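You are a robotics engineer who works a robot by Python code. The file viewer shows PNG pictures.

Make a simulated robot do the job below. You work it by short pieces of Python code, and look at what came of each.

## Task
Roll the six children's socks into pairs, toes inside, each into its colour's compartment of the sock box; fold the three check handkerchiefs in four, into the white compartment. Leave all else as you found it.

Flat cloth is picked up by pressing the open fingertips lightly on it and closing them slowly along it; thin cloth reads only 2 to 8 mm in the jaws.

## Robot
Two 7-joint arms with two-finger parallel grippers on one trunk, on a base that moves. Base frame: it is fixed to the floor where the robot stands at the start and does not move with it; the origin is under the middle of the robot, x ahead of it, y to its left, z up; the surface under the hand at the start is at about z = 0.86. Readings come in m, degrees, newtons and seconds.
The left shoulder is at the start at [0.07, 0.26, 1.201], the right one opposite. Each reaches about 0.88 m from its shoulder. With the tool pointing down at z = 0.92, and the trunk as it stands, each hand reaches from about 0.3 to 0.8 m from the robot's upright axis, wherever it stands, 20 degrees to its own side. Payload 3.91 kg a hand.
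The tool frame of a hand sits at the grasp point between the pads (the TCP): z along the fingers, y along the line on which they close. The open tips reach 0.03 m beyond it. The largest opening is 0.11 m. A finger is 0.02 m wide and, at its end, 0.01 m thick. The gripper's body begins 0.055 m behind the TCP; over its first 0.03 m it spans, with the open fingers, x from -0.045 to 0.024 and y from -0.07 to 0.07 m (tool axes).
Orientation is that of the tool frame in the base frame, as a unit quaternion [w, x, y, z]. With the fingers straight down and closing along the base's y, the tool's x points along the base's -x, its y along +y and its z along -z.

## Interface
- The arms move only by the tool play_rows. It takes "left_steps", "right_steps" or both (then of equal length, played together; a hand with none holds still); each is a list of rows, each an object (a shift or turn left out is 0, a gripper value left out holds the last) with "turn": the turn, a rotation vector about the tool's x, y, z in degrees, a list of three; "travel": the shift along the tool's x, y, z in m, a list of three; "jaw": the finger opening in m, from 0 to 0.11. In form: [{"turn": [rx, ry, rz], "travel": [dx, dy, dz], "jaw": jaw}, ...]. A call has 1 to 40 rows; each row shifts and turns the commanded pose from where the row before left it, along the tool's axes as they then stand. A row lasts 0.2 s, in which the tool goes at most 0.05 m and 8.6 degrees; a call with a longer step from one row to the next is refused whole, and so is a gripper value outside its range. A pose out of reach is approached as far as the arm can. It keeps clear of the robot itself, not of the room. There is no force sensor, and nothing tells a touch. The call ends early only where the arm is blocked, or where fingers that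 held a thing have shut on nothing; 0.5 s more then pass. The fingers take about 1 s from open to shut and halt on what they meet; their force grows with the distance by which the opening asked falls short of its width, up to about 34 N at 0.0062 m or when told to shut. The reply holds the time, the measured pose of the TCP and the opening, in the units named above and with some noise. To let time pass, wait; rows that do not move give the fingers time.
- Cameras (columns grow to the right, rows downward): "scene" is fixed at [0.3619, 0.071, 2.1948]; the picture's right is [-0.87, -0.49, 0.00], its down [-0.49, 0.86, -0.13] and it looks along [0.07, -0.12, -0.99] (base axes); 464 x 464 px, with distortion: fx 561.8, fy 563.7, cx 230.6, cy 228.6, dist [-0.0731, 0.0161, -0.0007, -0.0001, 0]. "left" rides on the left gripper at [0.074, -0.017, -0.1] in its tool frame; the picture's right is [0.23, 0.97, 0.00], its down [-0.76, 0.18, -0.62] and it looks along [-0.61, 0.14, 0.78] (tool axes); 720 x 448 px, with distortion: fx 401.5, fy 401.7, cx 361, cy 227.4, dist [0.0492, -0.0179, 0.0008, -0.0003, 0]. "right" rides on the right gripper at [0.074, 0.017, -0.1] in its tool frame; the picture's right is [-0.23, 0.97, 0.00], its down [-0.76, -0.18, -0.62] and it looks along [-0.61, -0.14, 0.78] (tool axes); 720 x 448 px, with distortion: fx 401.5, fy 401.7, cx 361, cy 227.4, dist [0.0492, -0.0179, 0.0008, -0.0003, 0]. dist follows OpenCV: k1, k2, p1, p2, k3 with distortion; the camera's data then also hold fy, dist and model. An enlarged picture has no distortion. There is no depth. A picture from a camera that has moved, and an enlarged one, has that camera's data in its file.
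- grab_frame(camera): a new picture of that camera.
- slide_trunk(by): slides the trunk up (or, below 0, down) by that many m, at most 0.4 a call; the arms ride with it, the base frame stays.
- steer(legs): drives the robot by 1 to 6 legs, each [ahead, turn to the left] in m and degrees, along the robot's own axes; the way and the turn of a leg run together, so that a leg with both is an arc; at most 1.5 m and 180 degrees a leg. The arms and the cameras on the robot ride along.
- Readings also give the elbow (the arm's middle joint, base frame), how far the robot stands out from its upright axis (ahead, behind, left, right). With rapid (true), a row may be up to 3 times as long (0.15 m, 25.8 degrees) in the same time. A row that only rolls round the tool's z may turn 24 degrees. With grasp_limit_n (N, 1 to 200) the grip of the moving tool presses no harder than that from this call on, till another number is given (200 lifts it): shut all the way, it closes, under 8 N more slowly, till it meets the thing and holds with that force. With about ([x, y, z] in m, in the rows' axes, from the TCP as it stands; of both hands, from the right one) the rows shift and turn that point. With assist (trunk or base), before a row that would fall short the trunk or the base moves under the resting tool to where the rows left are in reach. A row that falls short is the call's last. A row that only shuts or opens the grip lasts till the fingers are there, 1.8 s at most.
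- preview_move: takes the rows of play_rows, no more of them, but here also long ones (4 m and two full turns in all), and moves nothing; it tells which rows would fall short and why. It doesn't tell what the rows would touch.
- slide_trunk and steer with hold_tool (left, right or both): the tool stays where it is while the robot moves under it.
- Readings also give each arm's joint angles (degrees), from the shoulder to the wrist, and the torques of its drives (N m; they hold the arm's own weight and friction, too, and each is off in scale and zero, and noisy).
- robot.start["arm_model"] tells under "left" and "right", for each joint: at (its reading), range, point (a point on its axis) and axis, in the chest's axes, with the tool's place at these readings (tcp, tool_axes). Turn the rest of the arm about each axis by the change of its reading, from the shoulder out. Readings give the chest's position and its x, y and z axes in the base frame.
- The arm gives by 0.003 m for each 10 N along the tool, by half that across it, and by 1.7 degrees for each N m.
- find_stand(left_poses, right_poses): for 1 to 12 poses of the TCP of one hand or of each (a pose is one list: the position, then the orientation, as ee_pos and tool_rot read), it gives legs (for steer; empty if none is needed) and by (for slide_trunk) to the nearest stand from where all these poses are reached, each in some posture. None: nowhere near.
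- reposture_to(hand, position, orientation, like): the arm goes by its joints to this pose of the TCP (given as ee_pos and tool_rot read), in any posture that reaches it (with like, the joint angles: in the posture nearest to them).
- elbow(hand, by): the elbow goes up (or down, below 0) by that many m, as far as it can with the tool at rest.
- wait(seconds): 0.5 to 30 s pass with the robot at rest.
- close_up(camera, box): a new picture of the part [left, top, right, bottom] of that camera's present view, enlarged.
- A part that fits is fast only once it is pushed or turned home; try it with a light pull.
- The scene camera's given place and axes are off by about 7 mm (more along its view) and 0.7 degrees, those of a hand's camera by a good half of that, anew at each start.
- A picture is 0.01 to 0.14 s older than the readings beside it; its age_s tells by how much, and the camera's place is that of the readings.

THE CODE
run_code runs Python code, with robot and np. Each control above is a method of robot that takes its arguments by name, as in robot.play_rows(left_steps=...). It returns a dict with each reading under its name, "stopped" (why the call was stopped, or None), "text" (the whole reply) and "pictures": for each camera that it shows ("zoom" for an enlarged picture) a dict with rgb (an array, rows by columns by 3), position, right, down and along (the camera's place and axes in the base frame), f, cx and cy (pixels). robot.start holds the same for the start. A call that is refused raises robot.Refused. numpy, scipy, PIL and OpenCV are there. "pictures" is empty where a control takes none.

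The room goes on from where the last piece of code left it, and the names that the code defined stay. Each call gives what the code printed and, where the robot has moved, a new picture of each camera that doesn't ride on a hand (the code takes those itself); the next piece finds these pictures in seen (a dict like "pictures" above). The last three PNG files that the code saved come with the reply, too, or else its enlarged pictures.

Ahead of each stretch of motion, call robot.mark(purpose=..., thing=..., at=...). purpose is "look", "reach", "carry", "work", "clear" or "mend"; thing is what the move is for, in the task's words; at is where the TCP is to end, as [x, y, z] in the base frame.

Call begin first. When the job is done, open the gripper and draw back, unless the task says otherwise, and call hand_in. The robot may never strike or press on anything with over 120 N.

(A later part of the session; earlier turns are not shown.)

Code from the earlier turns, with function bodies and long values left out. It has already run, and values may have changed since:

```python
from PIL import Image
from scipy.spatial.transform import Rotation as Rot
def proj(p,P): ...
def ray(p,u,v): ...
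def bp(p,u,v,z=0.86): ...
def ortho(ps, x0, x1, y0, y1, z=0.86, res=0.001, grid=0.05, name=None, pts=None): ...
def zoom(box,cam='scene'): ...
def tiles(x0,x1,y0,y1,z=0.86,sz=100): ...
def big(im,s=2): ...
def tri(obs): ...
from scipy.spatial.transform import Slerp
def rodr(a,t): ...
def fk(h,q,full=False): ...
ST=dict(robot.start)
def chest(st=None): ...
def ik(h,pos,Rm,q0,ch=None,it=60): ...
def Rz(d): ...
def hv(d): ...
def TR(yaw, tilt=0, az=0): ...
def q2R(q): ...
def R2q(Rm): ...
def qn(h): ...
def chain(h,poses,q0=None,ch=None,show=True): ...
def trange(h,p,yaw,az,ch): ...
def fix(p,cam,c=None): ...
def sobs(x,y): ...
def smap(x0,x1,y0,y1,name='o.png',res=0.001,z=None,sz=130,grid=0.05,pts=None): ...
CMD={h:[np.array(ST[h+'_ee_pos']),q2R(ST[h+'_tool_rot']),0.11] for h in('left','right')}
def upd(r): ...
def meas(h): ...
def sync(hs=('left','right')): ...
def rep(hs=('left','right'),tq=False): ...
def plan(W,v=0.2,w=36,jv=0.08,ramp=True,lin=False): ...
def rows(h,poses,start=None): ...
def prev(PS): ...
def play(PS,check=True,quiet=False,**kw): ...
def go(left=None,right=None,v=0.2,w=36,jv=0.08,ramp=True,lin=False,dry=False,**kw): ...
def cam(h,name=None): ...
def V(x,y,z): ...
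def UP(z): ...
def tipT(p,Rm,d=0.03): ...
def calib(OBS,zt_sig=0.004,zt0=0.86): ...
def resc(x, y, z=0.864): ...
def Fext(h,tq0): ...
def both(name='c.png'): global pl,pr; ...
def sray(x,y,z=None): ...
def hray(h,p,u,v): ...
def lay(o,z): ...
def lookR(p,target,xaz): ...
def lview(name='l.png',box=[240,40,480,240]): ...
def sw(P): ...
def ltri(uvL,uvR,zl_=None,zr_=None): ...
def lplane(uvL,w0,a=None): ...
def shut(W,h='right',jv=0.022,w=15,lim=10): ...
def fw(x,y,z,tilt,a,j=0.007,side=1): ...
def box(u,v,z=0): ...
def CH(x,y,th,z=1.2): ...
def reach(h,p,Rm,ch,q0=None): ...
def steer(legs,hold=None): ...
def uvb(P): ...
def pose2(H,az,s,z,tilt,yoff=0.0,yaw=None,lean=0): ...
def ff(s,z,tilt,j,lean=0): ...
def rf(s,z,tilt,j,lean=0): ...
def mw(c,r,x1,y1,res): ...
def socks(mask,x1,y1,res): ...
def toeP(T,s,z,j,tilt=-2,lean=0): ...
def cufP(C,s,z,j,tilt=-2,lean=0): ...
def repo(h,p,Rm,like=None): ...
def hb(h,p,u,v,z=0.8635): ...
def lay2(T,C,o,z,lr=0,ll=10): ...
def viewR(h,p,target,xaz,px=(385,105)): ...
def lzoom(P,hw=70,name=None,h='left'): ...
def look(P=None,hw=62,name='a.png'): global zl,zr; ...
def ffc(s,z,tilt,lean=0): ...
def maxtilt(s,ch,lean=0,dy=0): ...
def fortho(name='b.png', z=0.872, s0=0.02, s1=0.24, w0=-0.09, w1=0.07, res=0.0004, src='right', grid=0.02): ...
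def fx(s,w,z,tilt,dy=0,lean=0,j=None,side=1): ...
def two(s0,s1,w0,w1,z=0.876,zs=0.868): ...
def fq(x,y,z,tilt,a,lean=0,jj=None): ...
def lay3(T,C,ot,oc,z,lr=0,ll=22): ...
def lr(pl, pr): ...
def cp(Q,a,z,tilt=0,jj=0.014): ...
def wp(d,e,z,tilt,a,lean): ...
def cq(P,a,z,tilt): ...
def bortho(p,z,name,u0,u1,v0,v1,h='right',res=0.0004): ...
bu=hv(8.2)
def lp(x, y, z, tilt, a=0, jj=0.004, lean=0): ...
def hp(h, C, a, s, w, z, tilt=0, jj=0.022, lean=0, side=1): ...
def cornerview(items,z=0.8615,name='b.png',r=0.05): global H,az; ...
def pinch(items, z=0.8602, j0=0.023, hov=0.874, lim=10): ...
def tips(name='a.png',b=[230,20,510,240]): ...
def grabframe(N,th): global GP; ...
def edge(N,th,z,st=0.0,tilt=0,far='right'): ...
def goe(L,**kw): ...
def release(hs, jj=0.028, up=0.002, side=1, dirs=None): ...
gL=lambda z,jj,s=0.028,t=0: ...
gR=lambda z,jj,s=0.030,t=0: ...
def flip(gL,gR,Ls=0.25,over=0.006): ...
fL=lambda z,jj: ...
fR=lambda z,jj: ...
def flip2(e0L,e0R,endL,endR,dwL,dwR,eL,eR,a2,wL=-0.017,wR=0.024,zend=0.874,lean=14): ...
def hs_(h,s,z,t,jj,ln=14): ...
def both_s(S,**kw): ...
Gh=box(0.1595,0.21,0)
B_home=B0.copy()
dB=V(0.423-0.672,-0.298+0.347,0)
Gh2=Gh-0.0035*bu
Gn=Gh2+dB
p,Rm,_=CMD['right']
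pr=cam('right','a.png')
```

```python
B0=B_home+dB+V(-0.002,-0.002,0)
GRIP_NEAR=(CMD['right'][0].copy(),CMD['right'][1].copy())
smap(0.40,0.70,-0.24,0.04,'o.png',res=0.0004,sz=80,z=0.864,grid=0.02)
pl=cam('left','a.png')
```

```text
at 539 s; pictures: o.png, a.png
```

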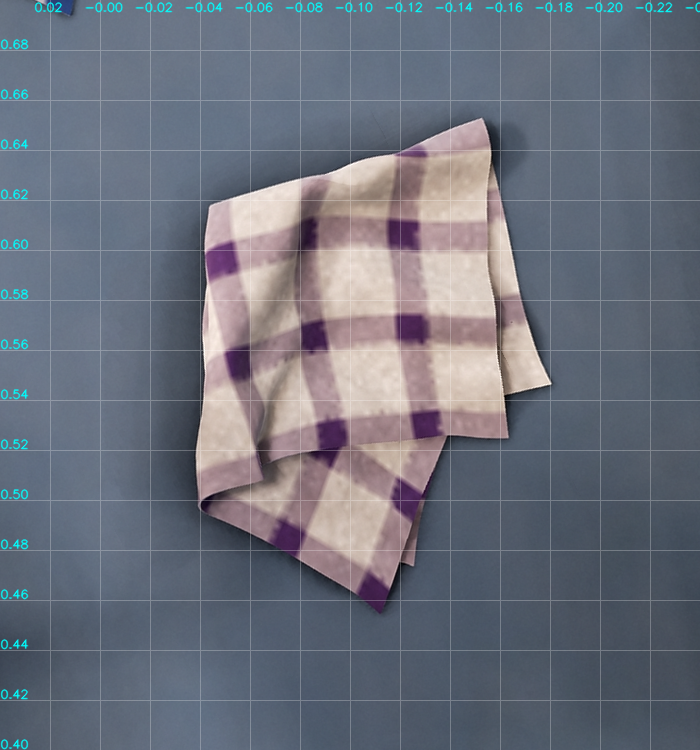

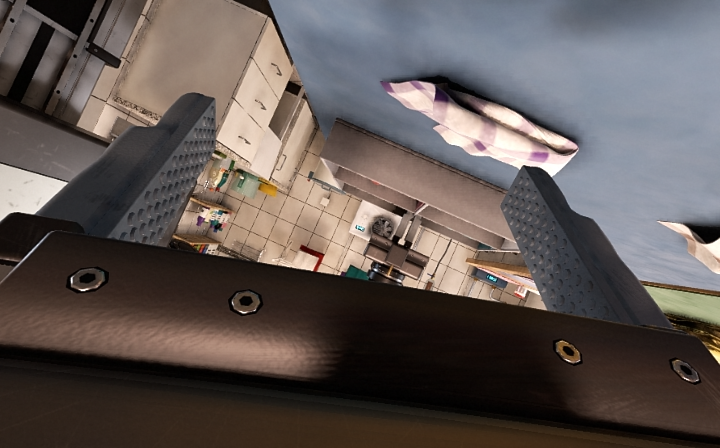

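```python
CD=V(0.455,-0.112,0); aD=64
FL={'left':0,'right':0}
fD=lambda z,jj:hp('right',CD,aD,0.029,0.009,z,0,jj)
p0,R0_,_=CMD['right']
def via(pa,ya,pb,yb,f,z): 
    p=pa*(1-f)+pb*f;p[2]=z;return (p,TR(ya+(yb-ya)*f),0.023)
pe,Re,_=fD(0.895,0.023)
W1=[(p0+UP(0.04),R0_,0.02),via(p0,98,pe,334,0.2,0.99),via(p0,98,pe,334,0.5,0.995),via(p0,98,pe,334,0.8,0.97),(pe,Re,0.023)]
sv=CMD['right'][2];CMD['right'][2]=0.02
PS=go(right=W1,v=0.2,w=42,dry=True)
CMD['right'][2]=sv
q=ST['right_joint angles']
for P in PS['right'][::3]+PS['right'][-1:]:
    q,e,a=ik('right',P[0],P[1],q);print(P[0].round(3),q.round(0),round(e,4))
for (x,y,z,yw) in [(0.5,-0.1,0.96,310),(0.57,-0.12,1.0,260),(0.63,-0.15,0.99,210),(0.66,-0.16,0.96,188)]:
    q,e,a=ik('right',V(x,y,z),TR(yw),q);print(x,y,q.round(0),round(e,4))
```

```text
31 every row is in reach
[ 0.606 -0.478  0.945] [ 112.   59. -119.  123.  -75.    3.   83.] 0.0
[ 0.598 -0.456  0.982] [ 118.   55. -120.  125.  -75.    9.   68.] 0.0
[ 0.58  -0.406  0.99 ] [ 118.   47. -119.  125.  -73.   11.   52.] 0.0
[ 0.566 -0.367  0.993] [ 117.   40. -118.  125.  -70.   11.   34.] 0.0
[ 0.552 -0.328  0.994] [ 117.   34. -117.  123.  -69.   12.   14.] 0.0
[ 0.538 -0.289  0.995] [ 116.   27. -116.  120.  -67.   13.   -6.] 0.0
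[ 0.524 -0.25   0.991] [ 115.   21. -115.  116.  -66.   14.  -27.] 0.0
[ 0.51  -0.211  0.981] [ 113.   14. -115.  112.  -64.   14.  -50.] 0.0
[ 0.496 -0.172  0.969] [ 112.    8. -115.  106.  -63.   15.  -73.] 0.0
[ 0.482 -0.133  0.948] [ 109.    2. -116.   99.  -62.   15.  -97.] 0.0
[ 0.471 -0.1    0.925] [ 105.   -4. -116.   92.  -62.   14. -119.] 0.0
[ 0.471 -0.1    0.925] [ 105.   -3. -116.   92.  -63.   14. -119.] 0.0
0.5 -0.1 [ 107.   -1. -113.   88.  -67.   18. -101.] 0.0
0.57 -0.12 [ 111.    3. -116.   81.  -69.   24.  -63.] 0.0
0.63 -0.15 [ 109.    7. -118.   74.  -70.   25.  -24.] 0.0
0.66 -0.16 [ 104.    8. -119.   68.  -71.   23.   -8.] 0.0
at 539 s; pictures: scene
```

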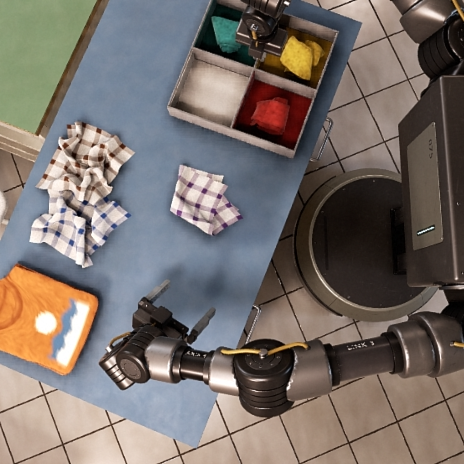

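```python
robot.mark(purpose='clear',thing='sock box',at=[float(x) for x in p0+UP(0.04)])
CMD['right'][2]=0.005
go(right=[(None,None,0.02)],ramp=False,jv=0.2,grasp_limit_n=200,quiet=True)
robot.mark(purpose='reach',thing='purple check handkerchief',at=[float(x) for x in pe])
pe,Re,_=fD(0.885,0.023);W1[-1]=(pe,Re,0.023)
go(right=W1,v=0.2,w=42)
cornerview([('right',CD,aD)],z=0.863)
both()
```

```text
right t=546.1 [ 0.4702 -0.1006  0.9139] err mm [-0.6 -0.4 -1.1] deg [ 0.1 -0.1 -0. ] jaw 0.023 q [109, -7, -125, 93, -52, 17, -115] [20.59, 4.12, 7.27, -3.81, 0.05, 0.05, 0.25]
at 546 s; pictures: scene, b.png, c.png
```

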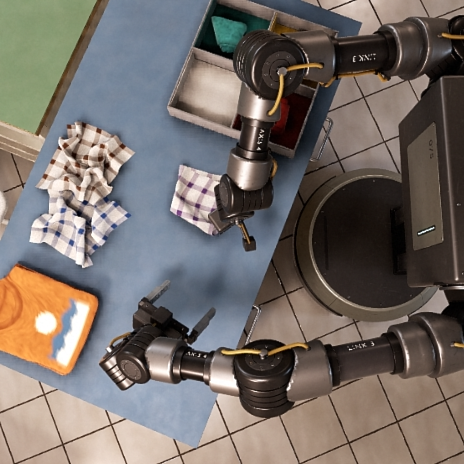

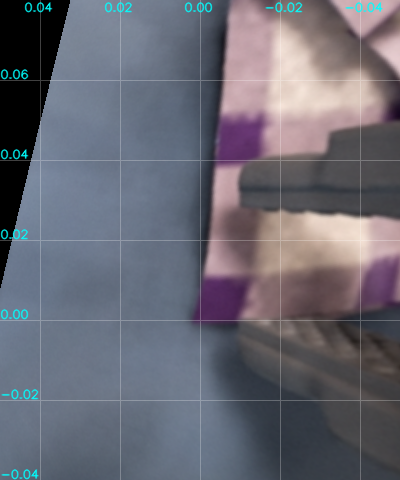

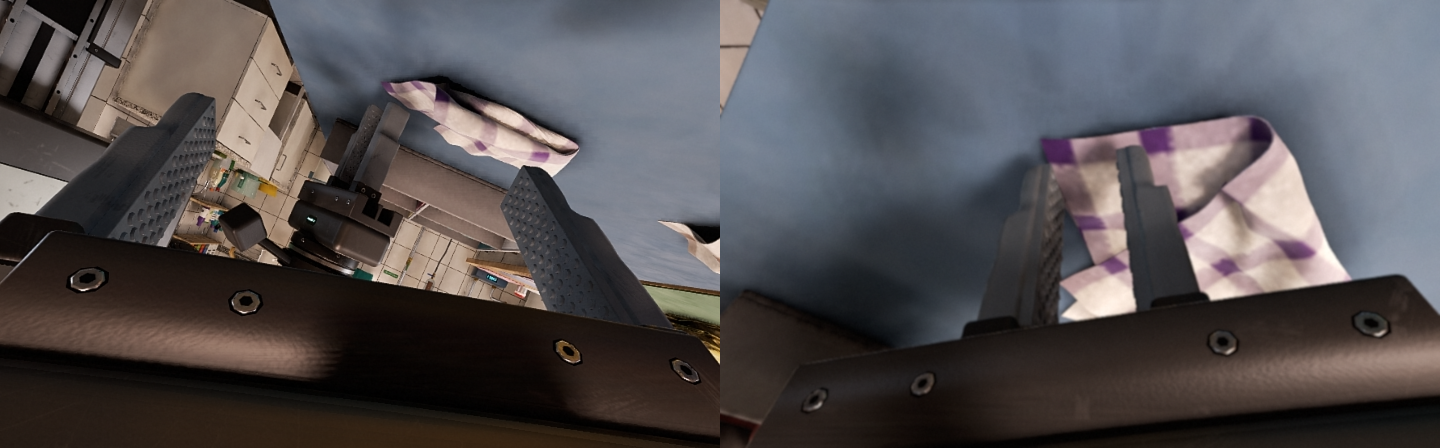

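```python
fD=lambda z,jj:hp('right',CD,aD,0.030,0.0105,z,0,jj)
robot.mark(purpose='reach',thing='purple check handkerchief',at=[float(x) for x in fD(0.8602,0.002)[0]])
pinch({'right':fD})
tips('a.png')
```

```text
right t=547.3 [ 0.4727 -0.1004  0.8917] err mm [ 0.2 -0.4  1.5] deg [ 0.2 -0.3 -0.1] jaw 0.023 q [107, -7, -127, 92, -51, 15, -116] [16.91, 2.65, 5.53, -2.55, 0.28, 0.28, 0.12]
  right t=548.9 [ 0.4771 -0.0913  0.8917] err mm [-0.1 -0.8  1. ] deg [-0.1 -0.2 -0.1] jaw 0.0014 q [105, -8, -126, 88, -53, 16, -118] [18.0, 2.25, 5.46, -2.66, 0.31, -0.23, 0.25]
at 549 s; pictures: scene, a.png
```

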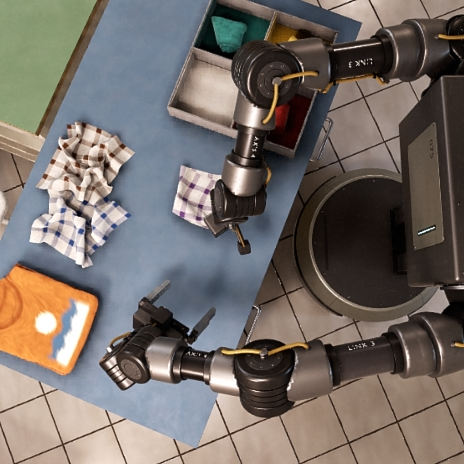

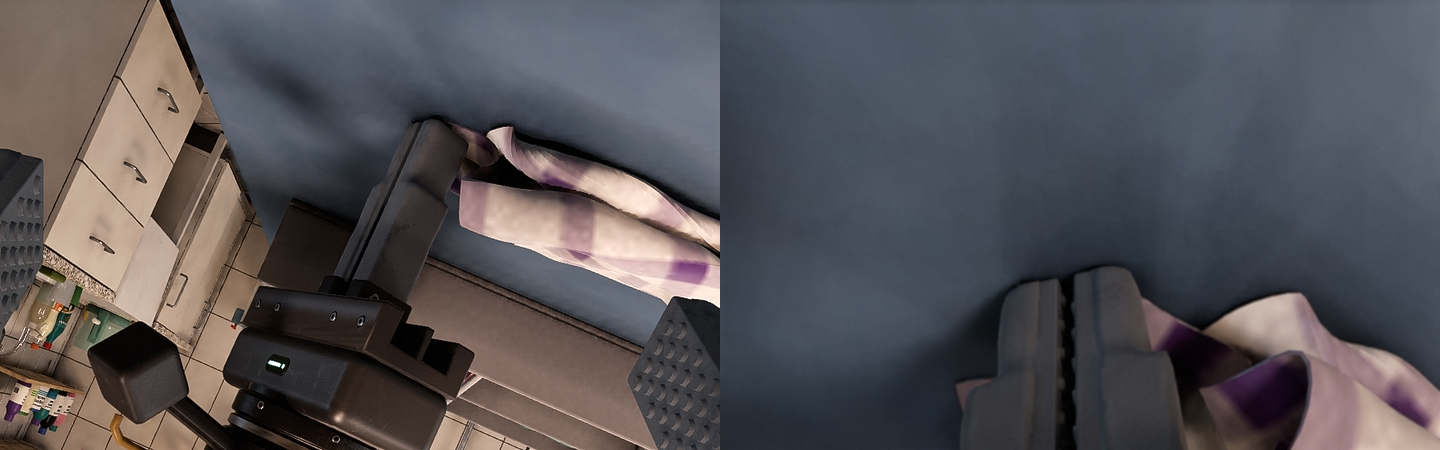

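```python
pD=CMD['right'][0].copy()
robot.mark(purpose='work',thing='purple check handkerchief',at=[float(x) for x in pD+V(0.012,0.0,0.05)])
go(right=[(pD+V(0.002,0,0.02),TR(332),None),(pD+V(0.012,0.0,0.05),TR(322),None)],v=0.08)
both();lzoom(V(0.5,-0.11,0.88),110,'a.png')
smap(0.40,0.72,-0.24,0.04,'o.png',res=0.0005,sz=80,z=0.864,grid=0.02)
```

```text
right t=550.5 [ 0.4886 -0.0912  0.9402] err mm [-0.6 -0.7 -0.5] deg [-0.1 -0.2  0.1] jaw 0.0017 q [110, -5, -122, 89, -57, 20, -108] [20.14, 4.01, 5.92, -3.97, 0.17, 0.23, 0.27]
at 551 s; pictures: scene, c.png, a.png, o.png
```

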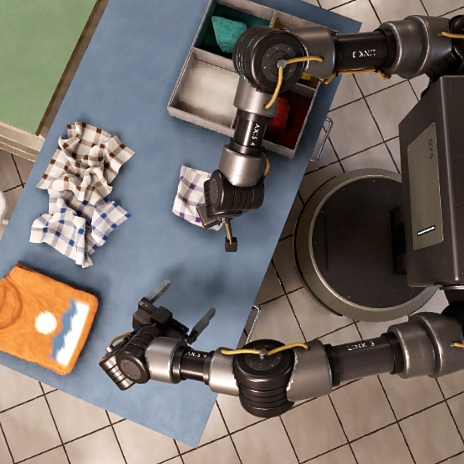

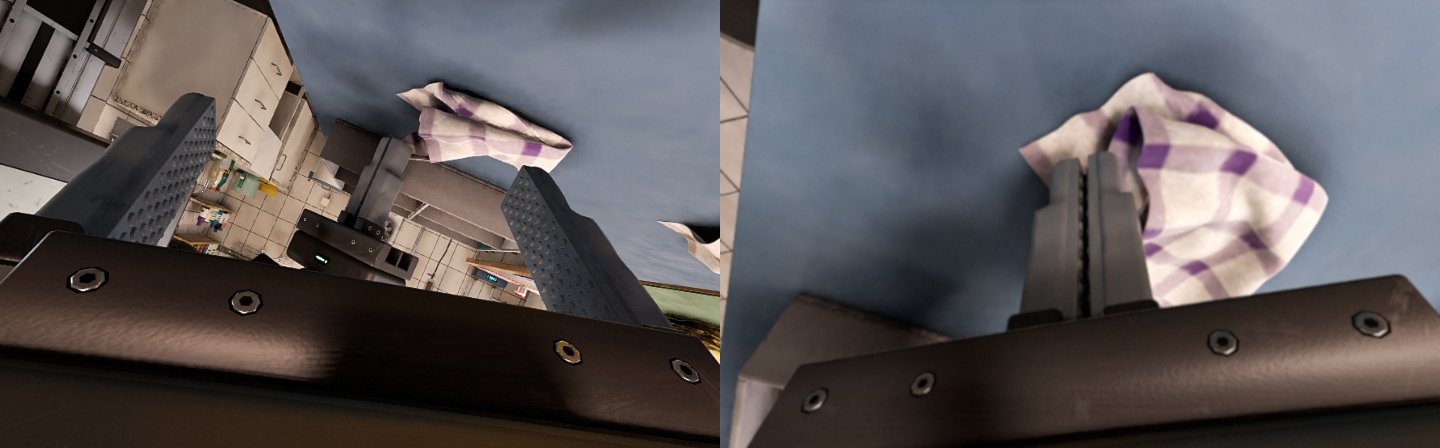

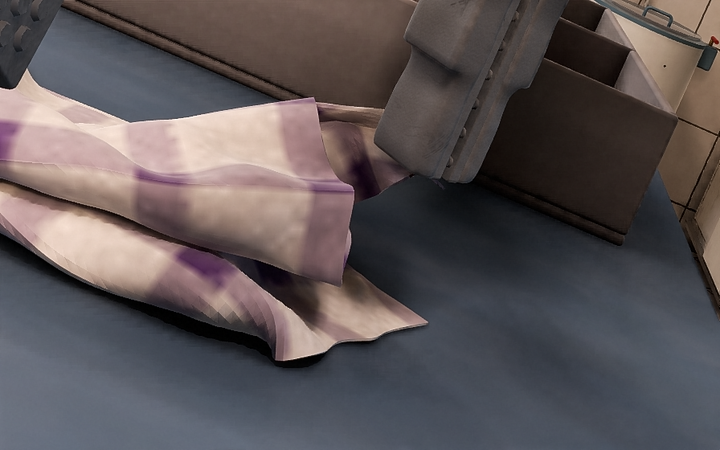

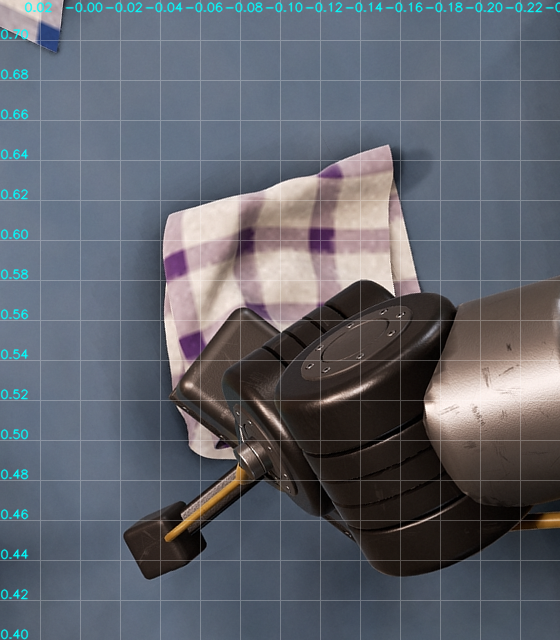

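```python
Wd=[(V(0.53,-0.103,0.958+0.03),TR(295),None),(V(0.585,-0.122,0.978+0.03),TR(255),None),(V(0.638,-0.14,0.968+0.03),TR(212),None),(V(0.668,-0.148,0.945+0.03),TR(180),None)]
robot.mark(purpose='work',thing='purple check handkerchief',at=[float(x) for x in Wd[-1][0]])
go(right=Wd,v=0.1,w=40)
both();lzoom(V(0.57,-0.12,0.89),170,'a.png')
smap(0.40,0.80,-0.26,0.04,'o.png',res=0.0005,sz=80,z=0.864,grid=0.02)
```

```text
right t=555.0 [ 0.6679 -0.1483  0.9738] err mm [-0.1 -0.3 -1.2] deg [-0.1  0.1 -0.1] jaw 0.0017 q [105, 5, -120, 62, -71, 27, -3] [24.15, 1.48, 5.79, -3.72, 0.11, 0.1, 0.22]
at 555 s; pictures: scene, c.png, a.png, o.png
```

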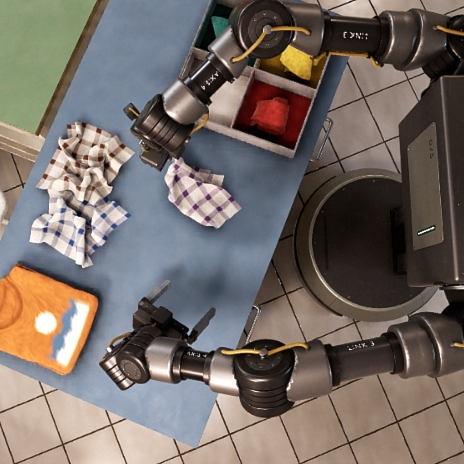

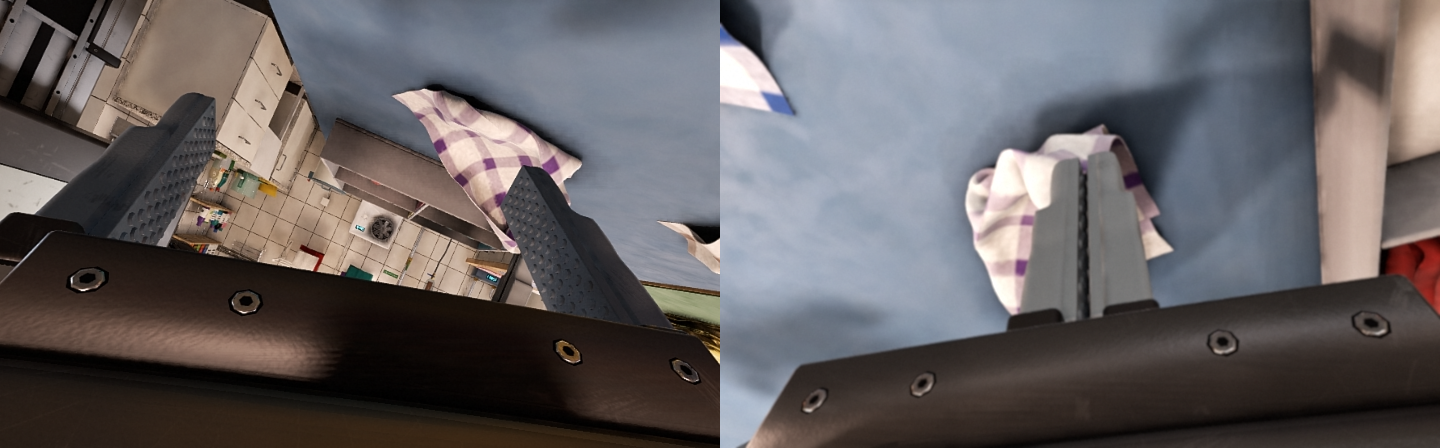

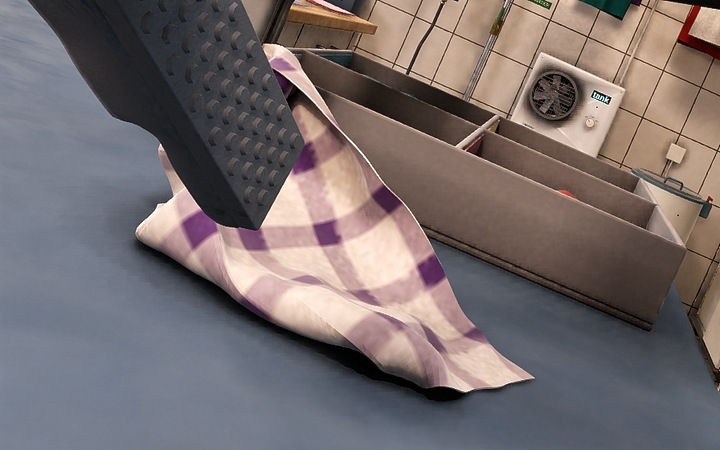

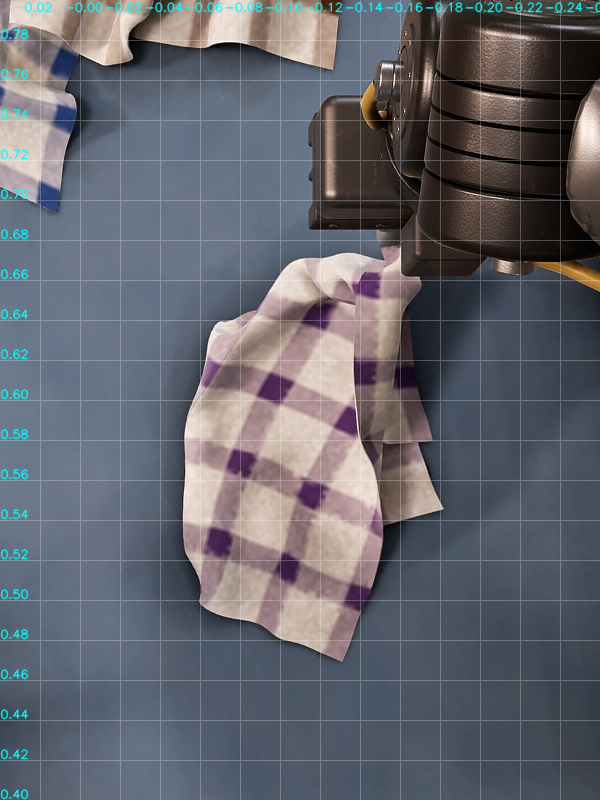

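```python
CS=V(0.470,-0.131,0);aS=72
FL={'left':0,'right':180}
qL=ST['left_joint angles']
def chain(h,poses,q,ch=None,n=4):
    last=None
    for P in poses:
        if last is not None:
            sl=Slerp([0,1],Rot.from_matrix([last[1],P[1]]))
            for f in np.linspace(0,1,n+1)[1:-1]: q,e,a=ik(h,last[0]*(1-f)+P[0]*f,sl([f])[0].as_matrix(),q,ch)
        q,e,a=ik(h,P[0],P[1],q,ch);print('  ',h,np.round(P[0],3),q.round(0).astype(int).tolist(),'' if e<0.002 and a<1 else 'NO %.3f %.1f'%(e,a));last=P
    return q
fS=lambda z,jj:hp('left',CS,aS,0.030,0.013,z,0,jj)
q=chain('left',[CMD['left'],fS(0.885,0.023),(V(0.42,-0.17,1.135),TR(7.7)),(V(0.41,-0.07,0.99),TR(7.7)),(V(0.41,-0.17,0.895),TR(7.7))],qL)
pe=fS(0.885,0.023)
print(go(left=[pe],dry=True) and '')
```

```text
left [0.47 0.13 0.99] [100, 16, -143, 48, -26, 93, 44] 
   left [ 0.488 -0.117  0.915] [99, -5, -110, 85, -70, 11, 133] 
   left [ 0.42  -0.17   1.135] [116, -3, -82, 97, -82, 27, 169] NO 0.045 11.5
   left [ 0.41 -0.07  0.99] [107, 9, -102, 109, -75, 13, 168] 
   left [ 0.41  -0.17   0.895] [89, -4, -97, 99, -82, -1, 169] NO 0.007 3.3
13 every row is in reach
at 555 s; pictures: scene
```

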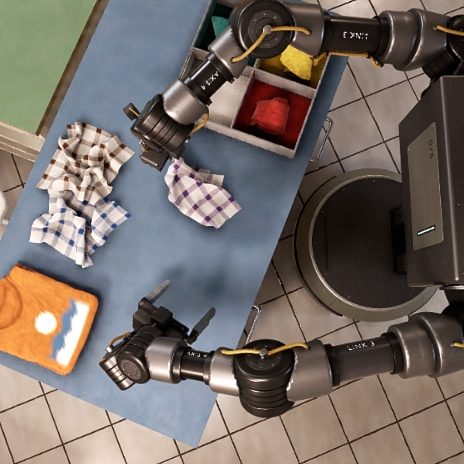

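```python
aS=60
fS=lambda z,jj:hp('left',CS,aS,0.0315,0.010,z,0,jj)
pe=fS(0.885,0.023)
robot.mark(purpose='reach',thing='purple check handkerchief',at=[float(x) for x in pe[0]])
sl=Slerp([0,1],Rot.from_matrix([CMD['left'][1],pe[1]]))
go(left=[(V(0.475,-0.05,0.965),sl([0.7])[0].as_matrix(),0.045),pe],v=0.16,w=40)
cornerview([('left',CS,aS)],z=0.862)
both()
```

```text
left t=557.7 [ 0.4877 -0.1185  0.9146] err mm [-1.   0.2 -0.4] deg [-0.1  0.   0.1] jaw 0.023 q [100, -5, -111, 86, -69, 12, 122] [22.02, 0.9, 6.36, -1.34, 0.0, -0.45, -0.05]
at 558 s; pictures: scene, b.png, c.png
```

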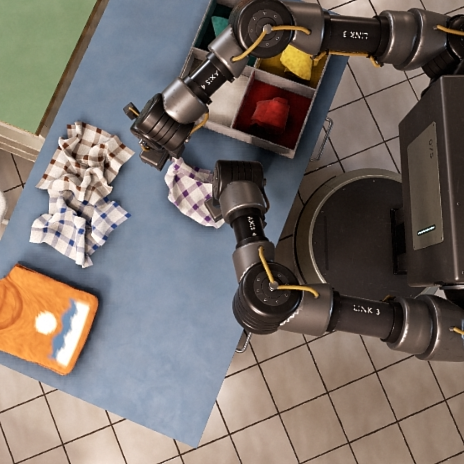

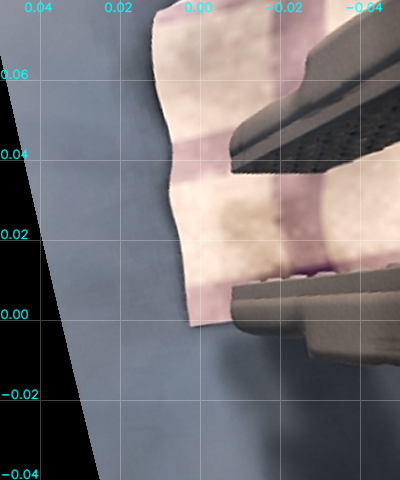

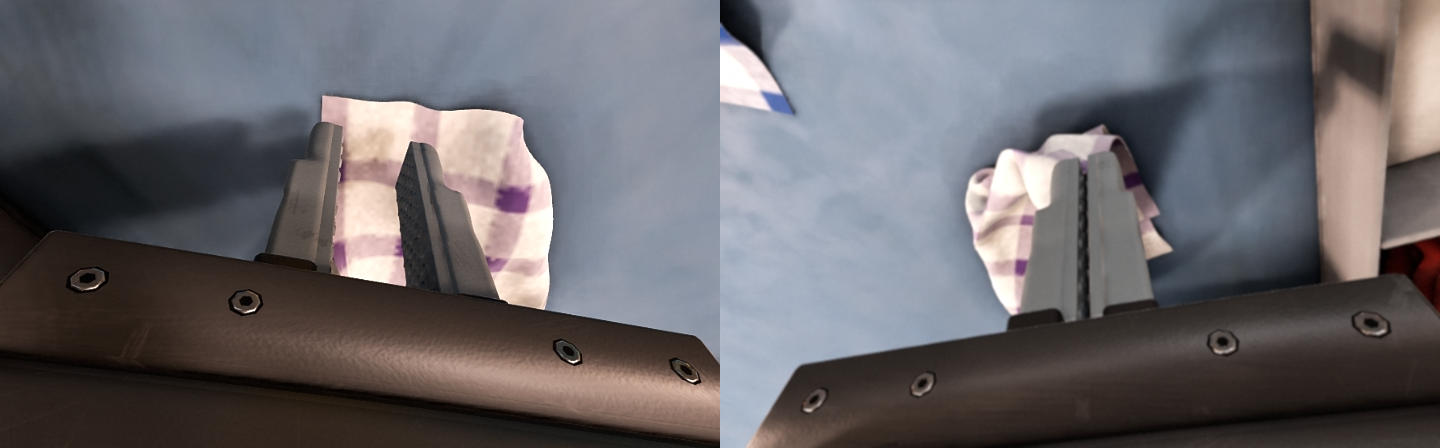

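```python
fS=lambda z,jj:hp('left',CS,aS,0.030,0.008,z,0,jj)
pinch({'left':fS})
tips('a.png')
```

```text
left t=558.9 [ 0.486  -0.1183  0.8914] err mm [-0.2  0.7  1.2] deg [-0.3 -0.2 -0. ] jaw 0.023 q [98, -5, -112, 85, -68, 9, 121] [20.28, -0.46, 5.46, -0.57, 0.11, -0.44, -0.03]
  left t=561.3 [ 0.491  -0.1094  0.8914] err mm [-0.4  0.5  0.7] deg [-0.1 -0.1  0.1] jaw 0.0022 q [98, -5, -113, 84, -68, 10, 119] [20.56, 0.4, 5.71, -0.72, -0.11, -0.5, -0.08]
at 561 s; pictures: scene, a.png
```

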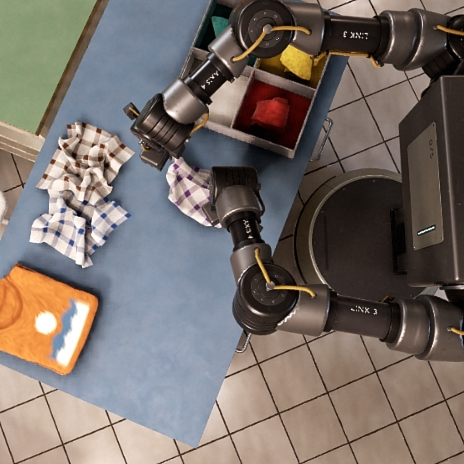

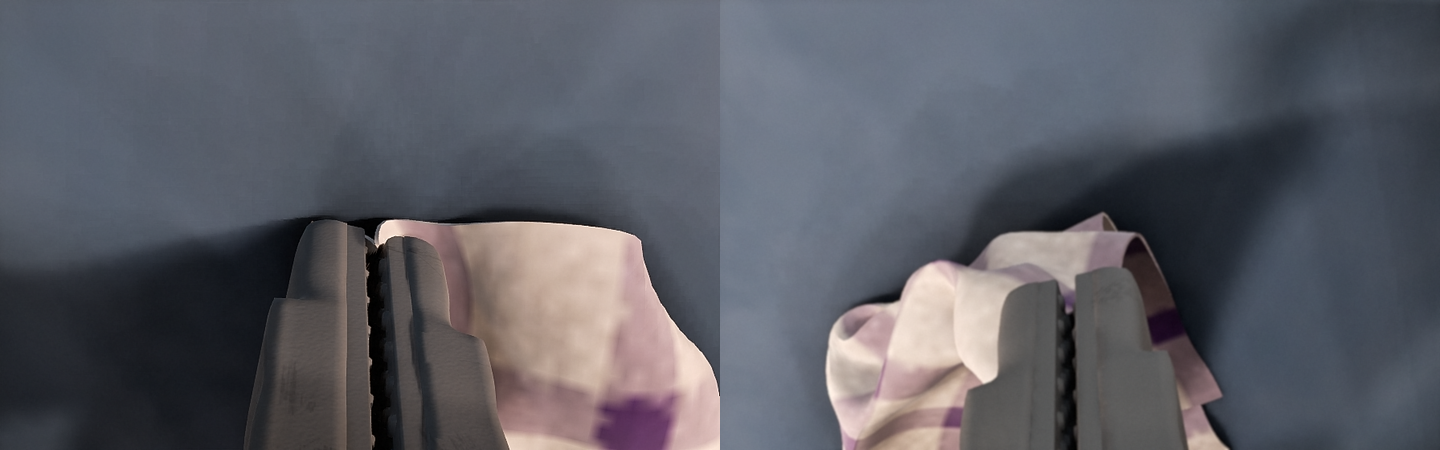

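```python
N0=V(0.395,-0.195,0);th=3.0
GP={'left':(V(0.016,0.028,0.03),TR(-15)),'right':(V(0.016+0.214,0.029,0.03),TR(186))}
def Nn(o,N=None,t=None): return (N0 if N is None else N)+o*hv((th if t is None else t)+90)
e1={'left':(V(0.475,-0.115,0.99),TR(-27)),'right':(V(0.678,-0.148,1.02),TR(180))}
e2=edge(V(0.435,-0.17,0),-3,1.07);e3=edge(Nn(-0.02),th,1.115)
robot.mark(purpose='work',thing='purple check handkerchief',at=[float(x) for x in e3['left'][0]])
for e in(e1,e2,e3): print(np.linalg.norm(e['left'][0]-e['right'][0]))
goe([e1,e2,e3],v=0.12,w=30)
both()
z=zoom([150,110,290,250]);Image.fromarray(z['rgb']).save('a.png')
```

```text
0.20784128560033505
0.21400233643584357
0.2140023364358436
  left t=564.5 [ 0.4102 -0.1845  1.1444] err mm [-0.4  1.7 -0.6] deg [-0.4  0.3 -0.2] jaw 0.002 q [129, -3, -96, 102, -72, 37, 157] [16.37, 4.85, 5.49, -3.1, 0.07, 0.01, -0.07]
  right t=564.5 [ 0.6237 -0.1752  1.1444] err mm [-0.5 -1.2 -0.6] deg [ 0.2  0.  -0.2] jaw 0.0017 q [129, 7, -126, 76, -70, 44, -4] [20.08, 2.53, 4.61, -6.19, 0.07, -0.08, -0.01]
at 566 s; pictures: scene, c.png, a.png
```

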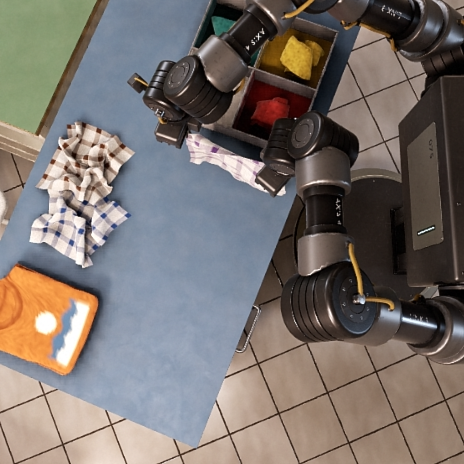

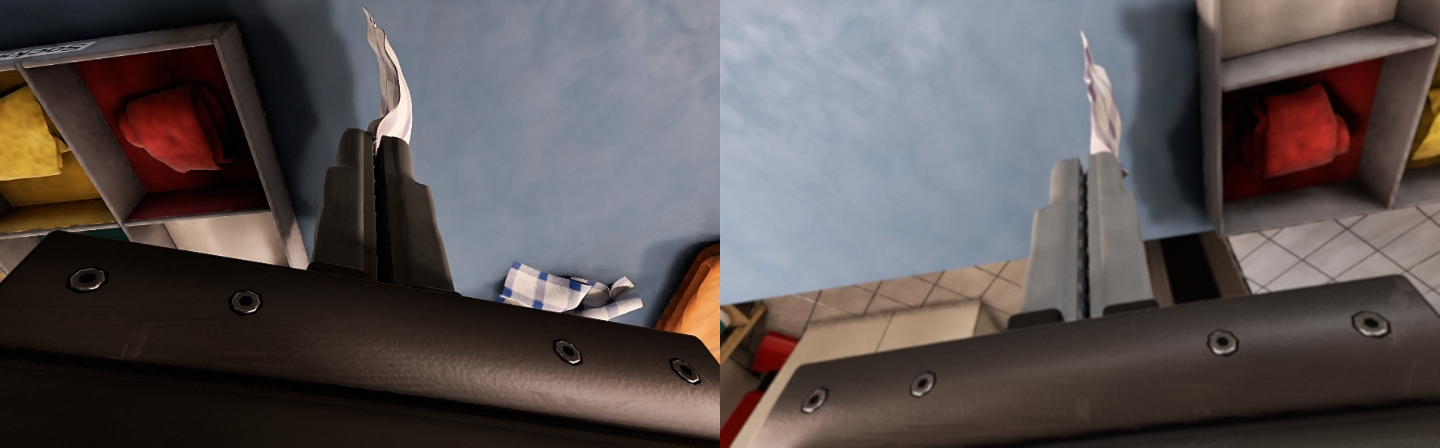

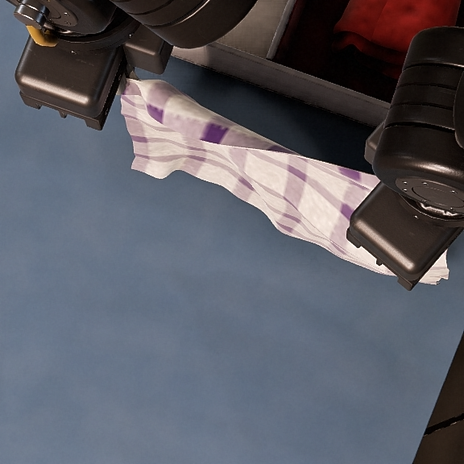

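```python
zs=fix(z,'scene')
print(tri([hray('left',pl,364,8),(zs['position'],ray(zs,448,280))]))
print(tri([hray('right',pr,362,31),(zs['position'],ray(zs,133,168))]))
z1=zoom([175,120,245,190]);z2=zoom([225,140,295,210]);Image.fromarray(np.hstack([z1['rgb'],z2['rgb']])).save('a.png')
tips('b.png',[270,0,490,200])
```

```text
(array([ 0.38981646, -0.18981698,  0.95919433]), [0.0018528731878268746, 0.001852873187826906])
(array([ 0.6276655 , -0.16977413,  0.90089123]), [0.0031166396171294695, 0.0031166396171295402])
at 566 s; pictures: a.png, b.png
```

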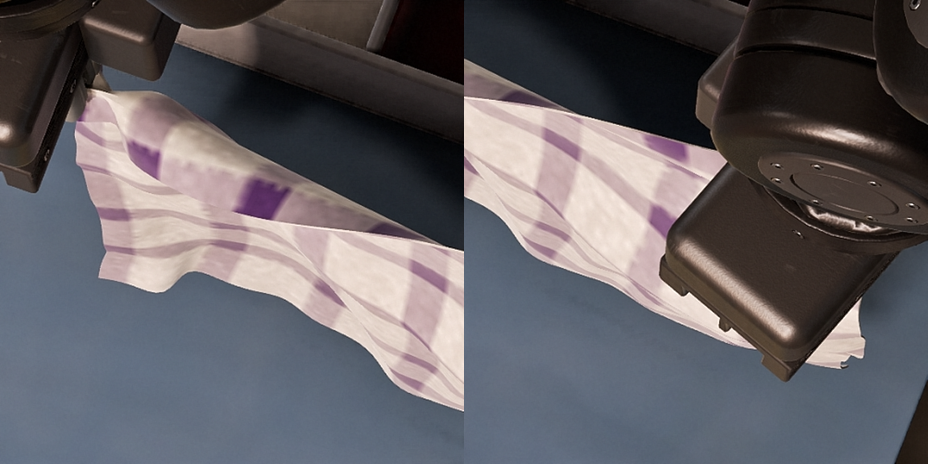

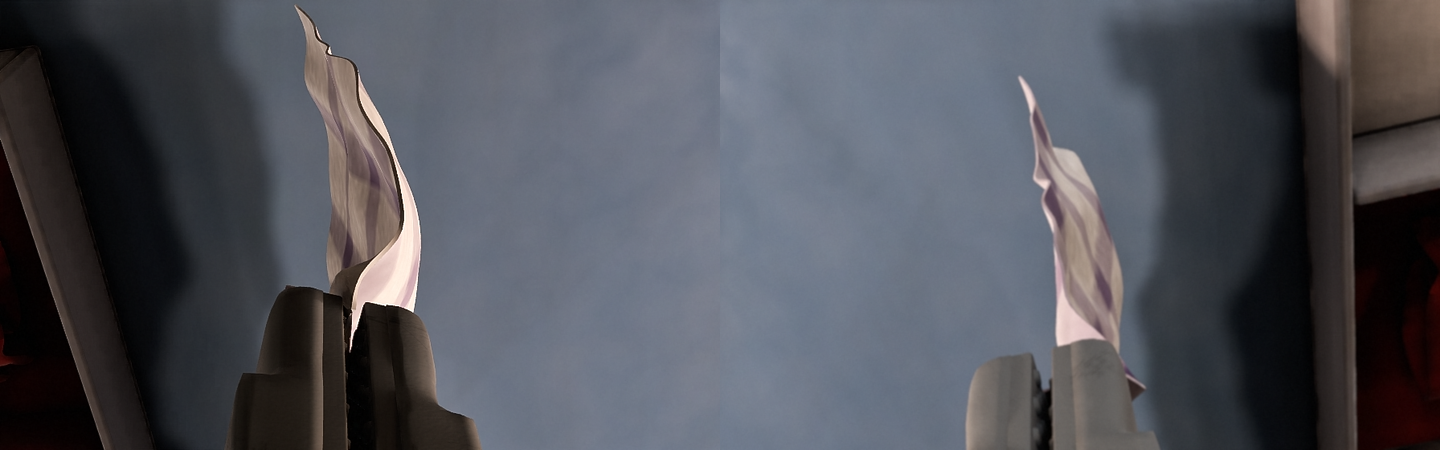

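```python
GP['right']=(V(0.016+0.218,0.029,0.03),TR(186))
L=[edge(Nn(-0.012),th,1.083),edge(Nn(0.03),th,1.04),edge(Nn(0.105),th,0.966)]
robot.mark(purpose='work',thing='purple check handkerchief',at=[float(x) for x in L[-1]['left'][0]])
goe(L,v=0.09,w=30)
both()
smap(0.34,0.72,-0.28,0.02,'o.png',res=0.0005,sz=80,z=0.862,grid=0.02)
cornerview([('left',N0,th+90),('right',N0+0.25*hv(th),th+90)],z=0.8615)
```

```text
left t=569.2 [ 0.4041 -0.0607  0.9953] err mm [ 0.1  0.6 -0.7] deg [-0.5  0.  -0.3] jaw 0.002 q [114, 10, -111, 112, -66, 16, 149] [19.44, 0.35, 5.76, -0.03, -0.17, 0.14, -0.01]
  right t=569.2 [ 0.6202 -0.0487  0.9951] err mm [-1.5  0.2 -0.9] deg [ 0.2  0.1 -0.2] jaw 0.0017 q [108, -14, -135, 46, -63, 46, -4] [23.87, 5.25, 2.13, -6.6, 0.29, -0.42, 0.11]
at 569 s; pictures: scene, o.png, b.png
```

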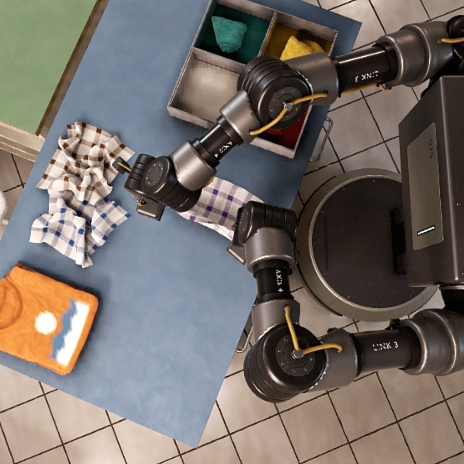

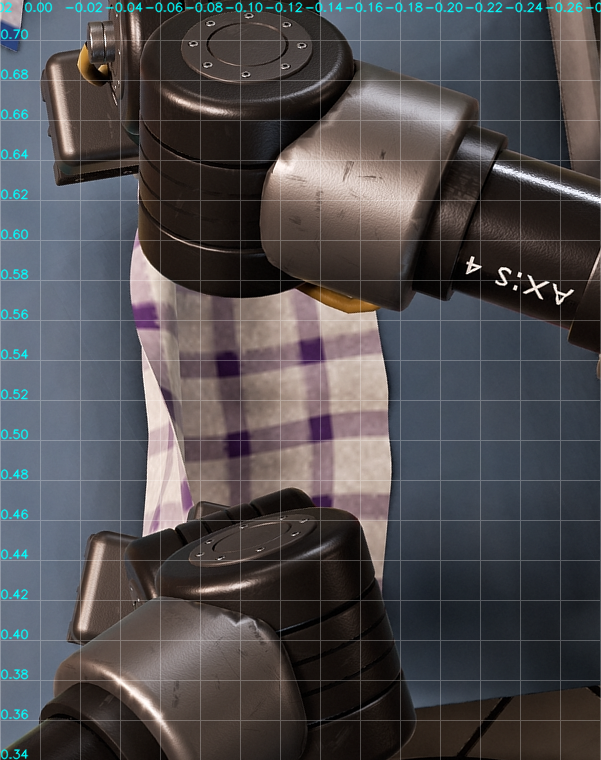

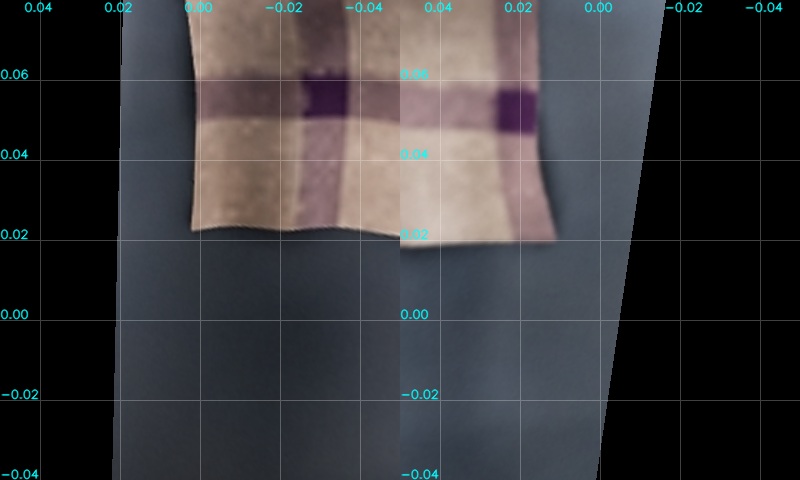

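```python
th=2.3
N1=N0+0.0225*hv(93)-0.002*hv(3)
L=[edge(Nn(0.052,N1),th,0.945),edge(Nn(0.012,N1),th,0.908),edge(Nn(-0.004,N1),th,0.874)]
robot.mark(purpose='work',thing='purple check handkerchief',at=[float(x) for x in L[-1]['left'][0]])
goe(L,v=0.08,w=30)
both()
smap(0.34,0.72,-0.28,0.02,'o.png',res=0.0005,sz=80,z=0.864,grid=0.02)
cornerview([('left',N1,th+90),('right',N1+0.241*hv(th),th+90)],z=0.8615)
```

```text
left t=571.6 [ 0.4069 -0.1473  0.9037] err mm [ 0.1  0.7 -0.3] deg [-0.5  0.1 -0. ] jaw 0.002 q [102, -3, -112, 107, -64, 5, 157] [18.39, 0.49, 5.92, 0.66, 0.04, 0.25, -0.07]
  right t=571.6 [ 0.6238 -0.1382  0.9028] err mm [-0.8  0.1 -1.2] deg [ 0.1  0.2 -0. ] jaw 0.0017 q [101, 4, -124, 72, -61, 21, 1] [23.41, 2.63, 5.83, -3.91, 0.19, -0.66, 0.29]
at 572 s; pictures: scene, o.png, b.png
```

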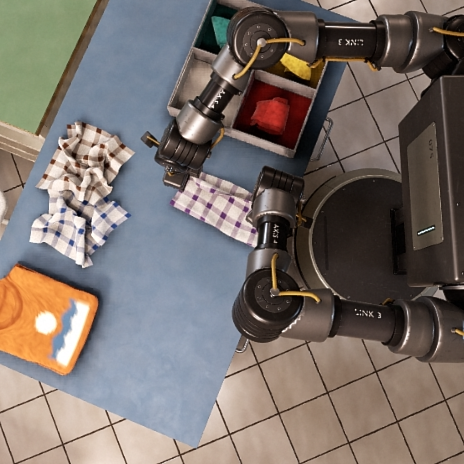

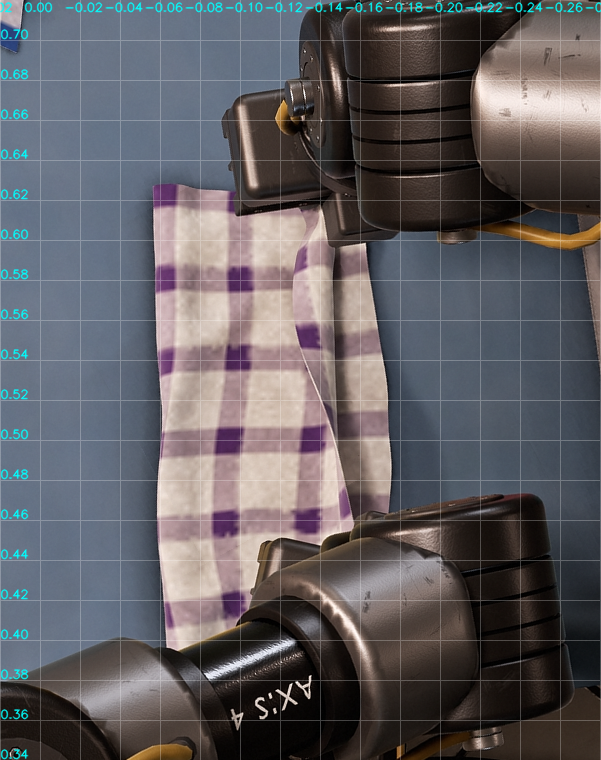

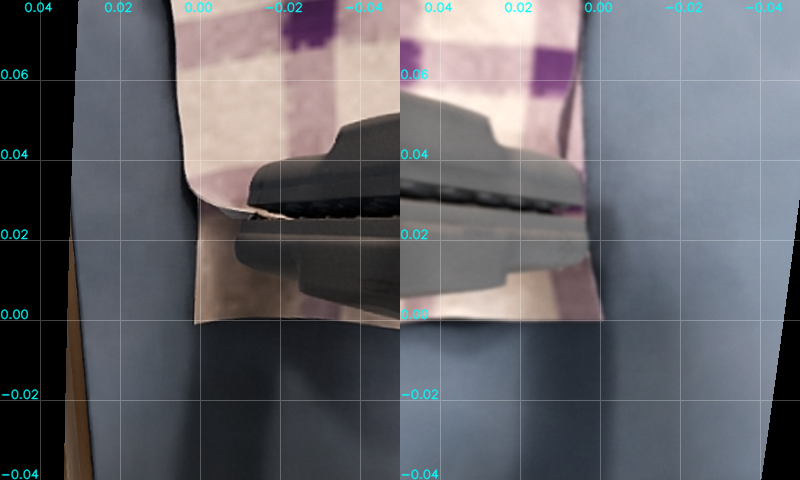

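```python
goe([edge(Nn(-0.004,N1)+0.002*hv(th),th,0.8645)],v=0.04,quiet=True)
robot.mark(purpose='clear',thing='purple check handkerchief',at=[float(x) for x in CMD['right'][0]+UP(0.002)])
release(['left','right'],jj=0.034,up=0.002,dirs={'left':hv(th+90),'right':hv(th+90)})
tips('a.png',[200,0,540,240])
smap(0.34,0.72,-0.28,0.02,'o.png',res=0.0005,sz=80,z=0.864,grid=0.02)
```

```text
at 574 s; pictures: scene, a.png, o.png
```

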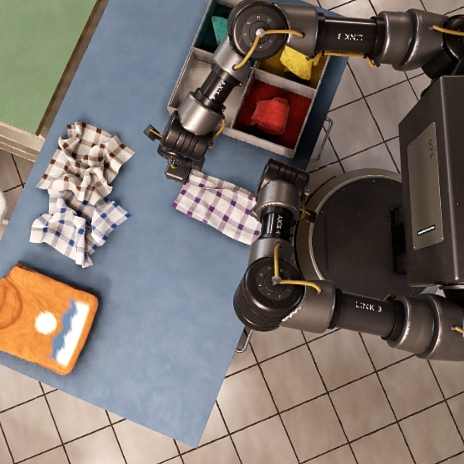

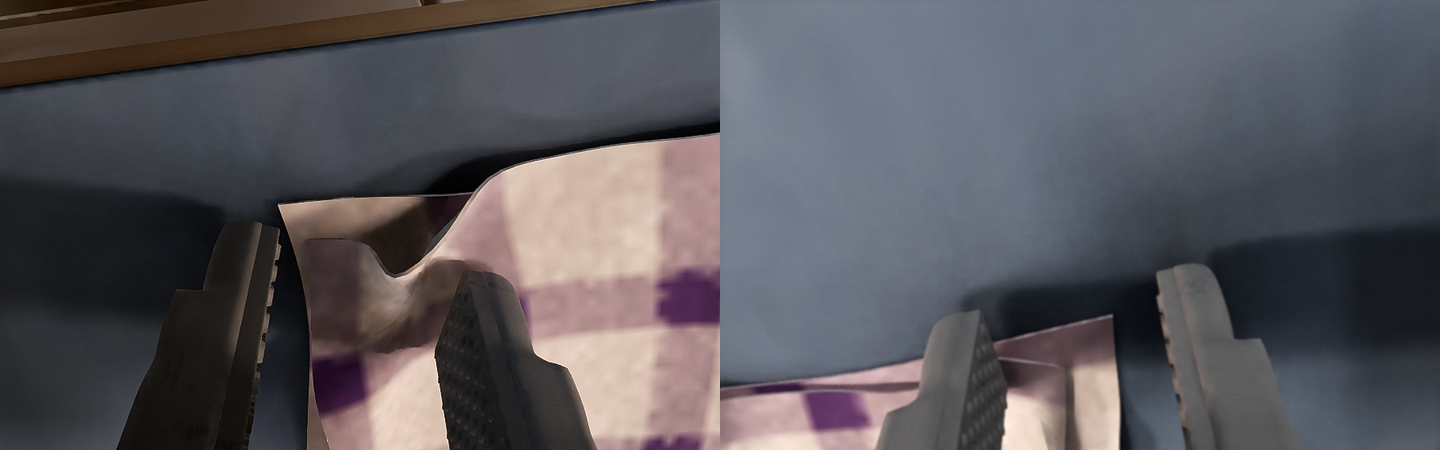

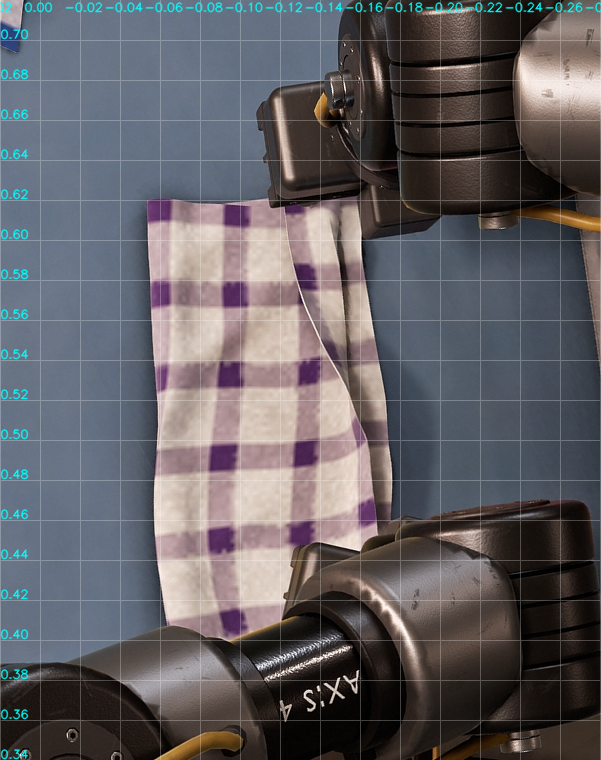

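```python
z=zoom([250,110,490,330],'right');z2=zoom([178,155,238,215]);
h=min(z['rgb'].shape[0],z2['rgb'].shape[0]);Image.fromarray(np.hstack([z['rgb'][:h],z2['rgb'][:h]])).save('a.png')
both()
```

```text
at 574 s; pictures: a.png, c.png
```

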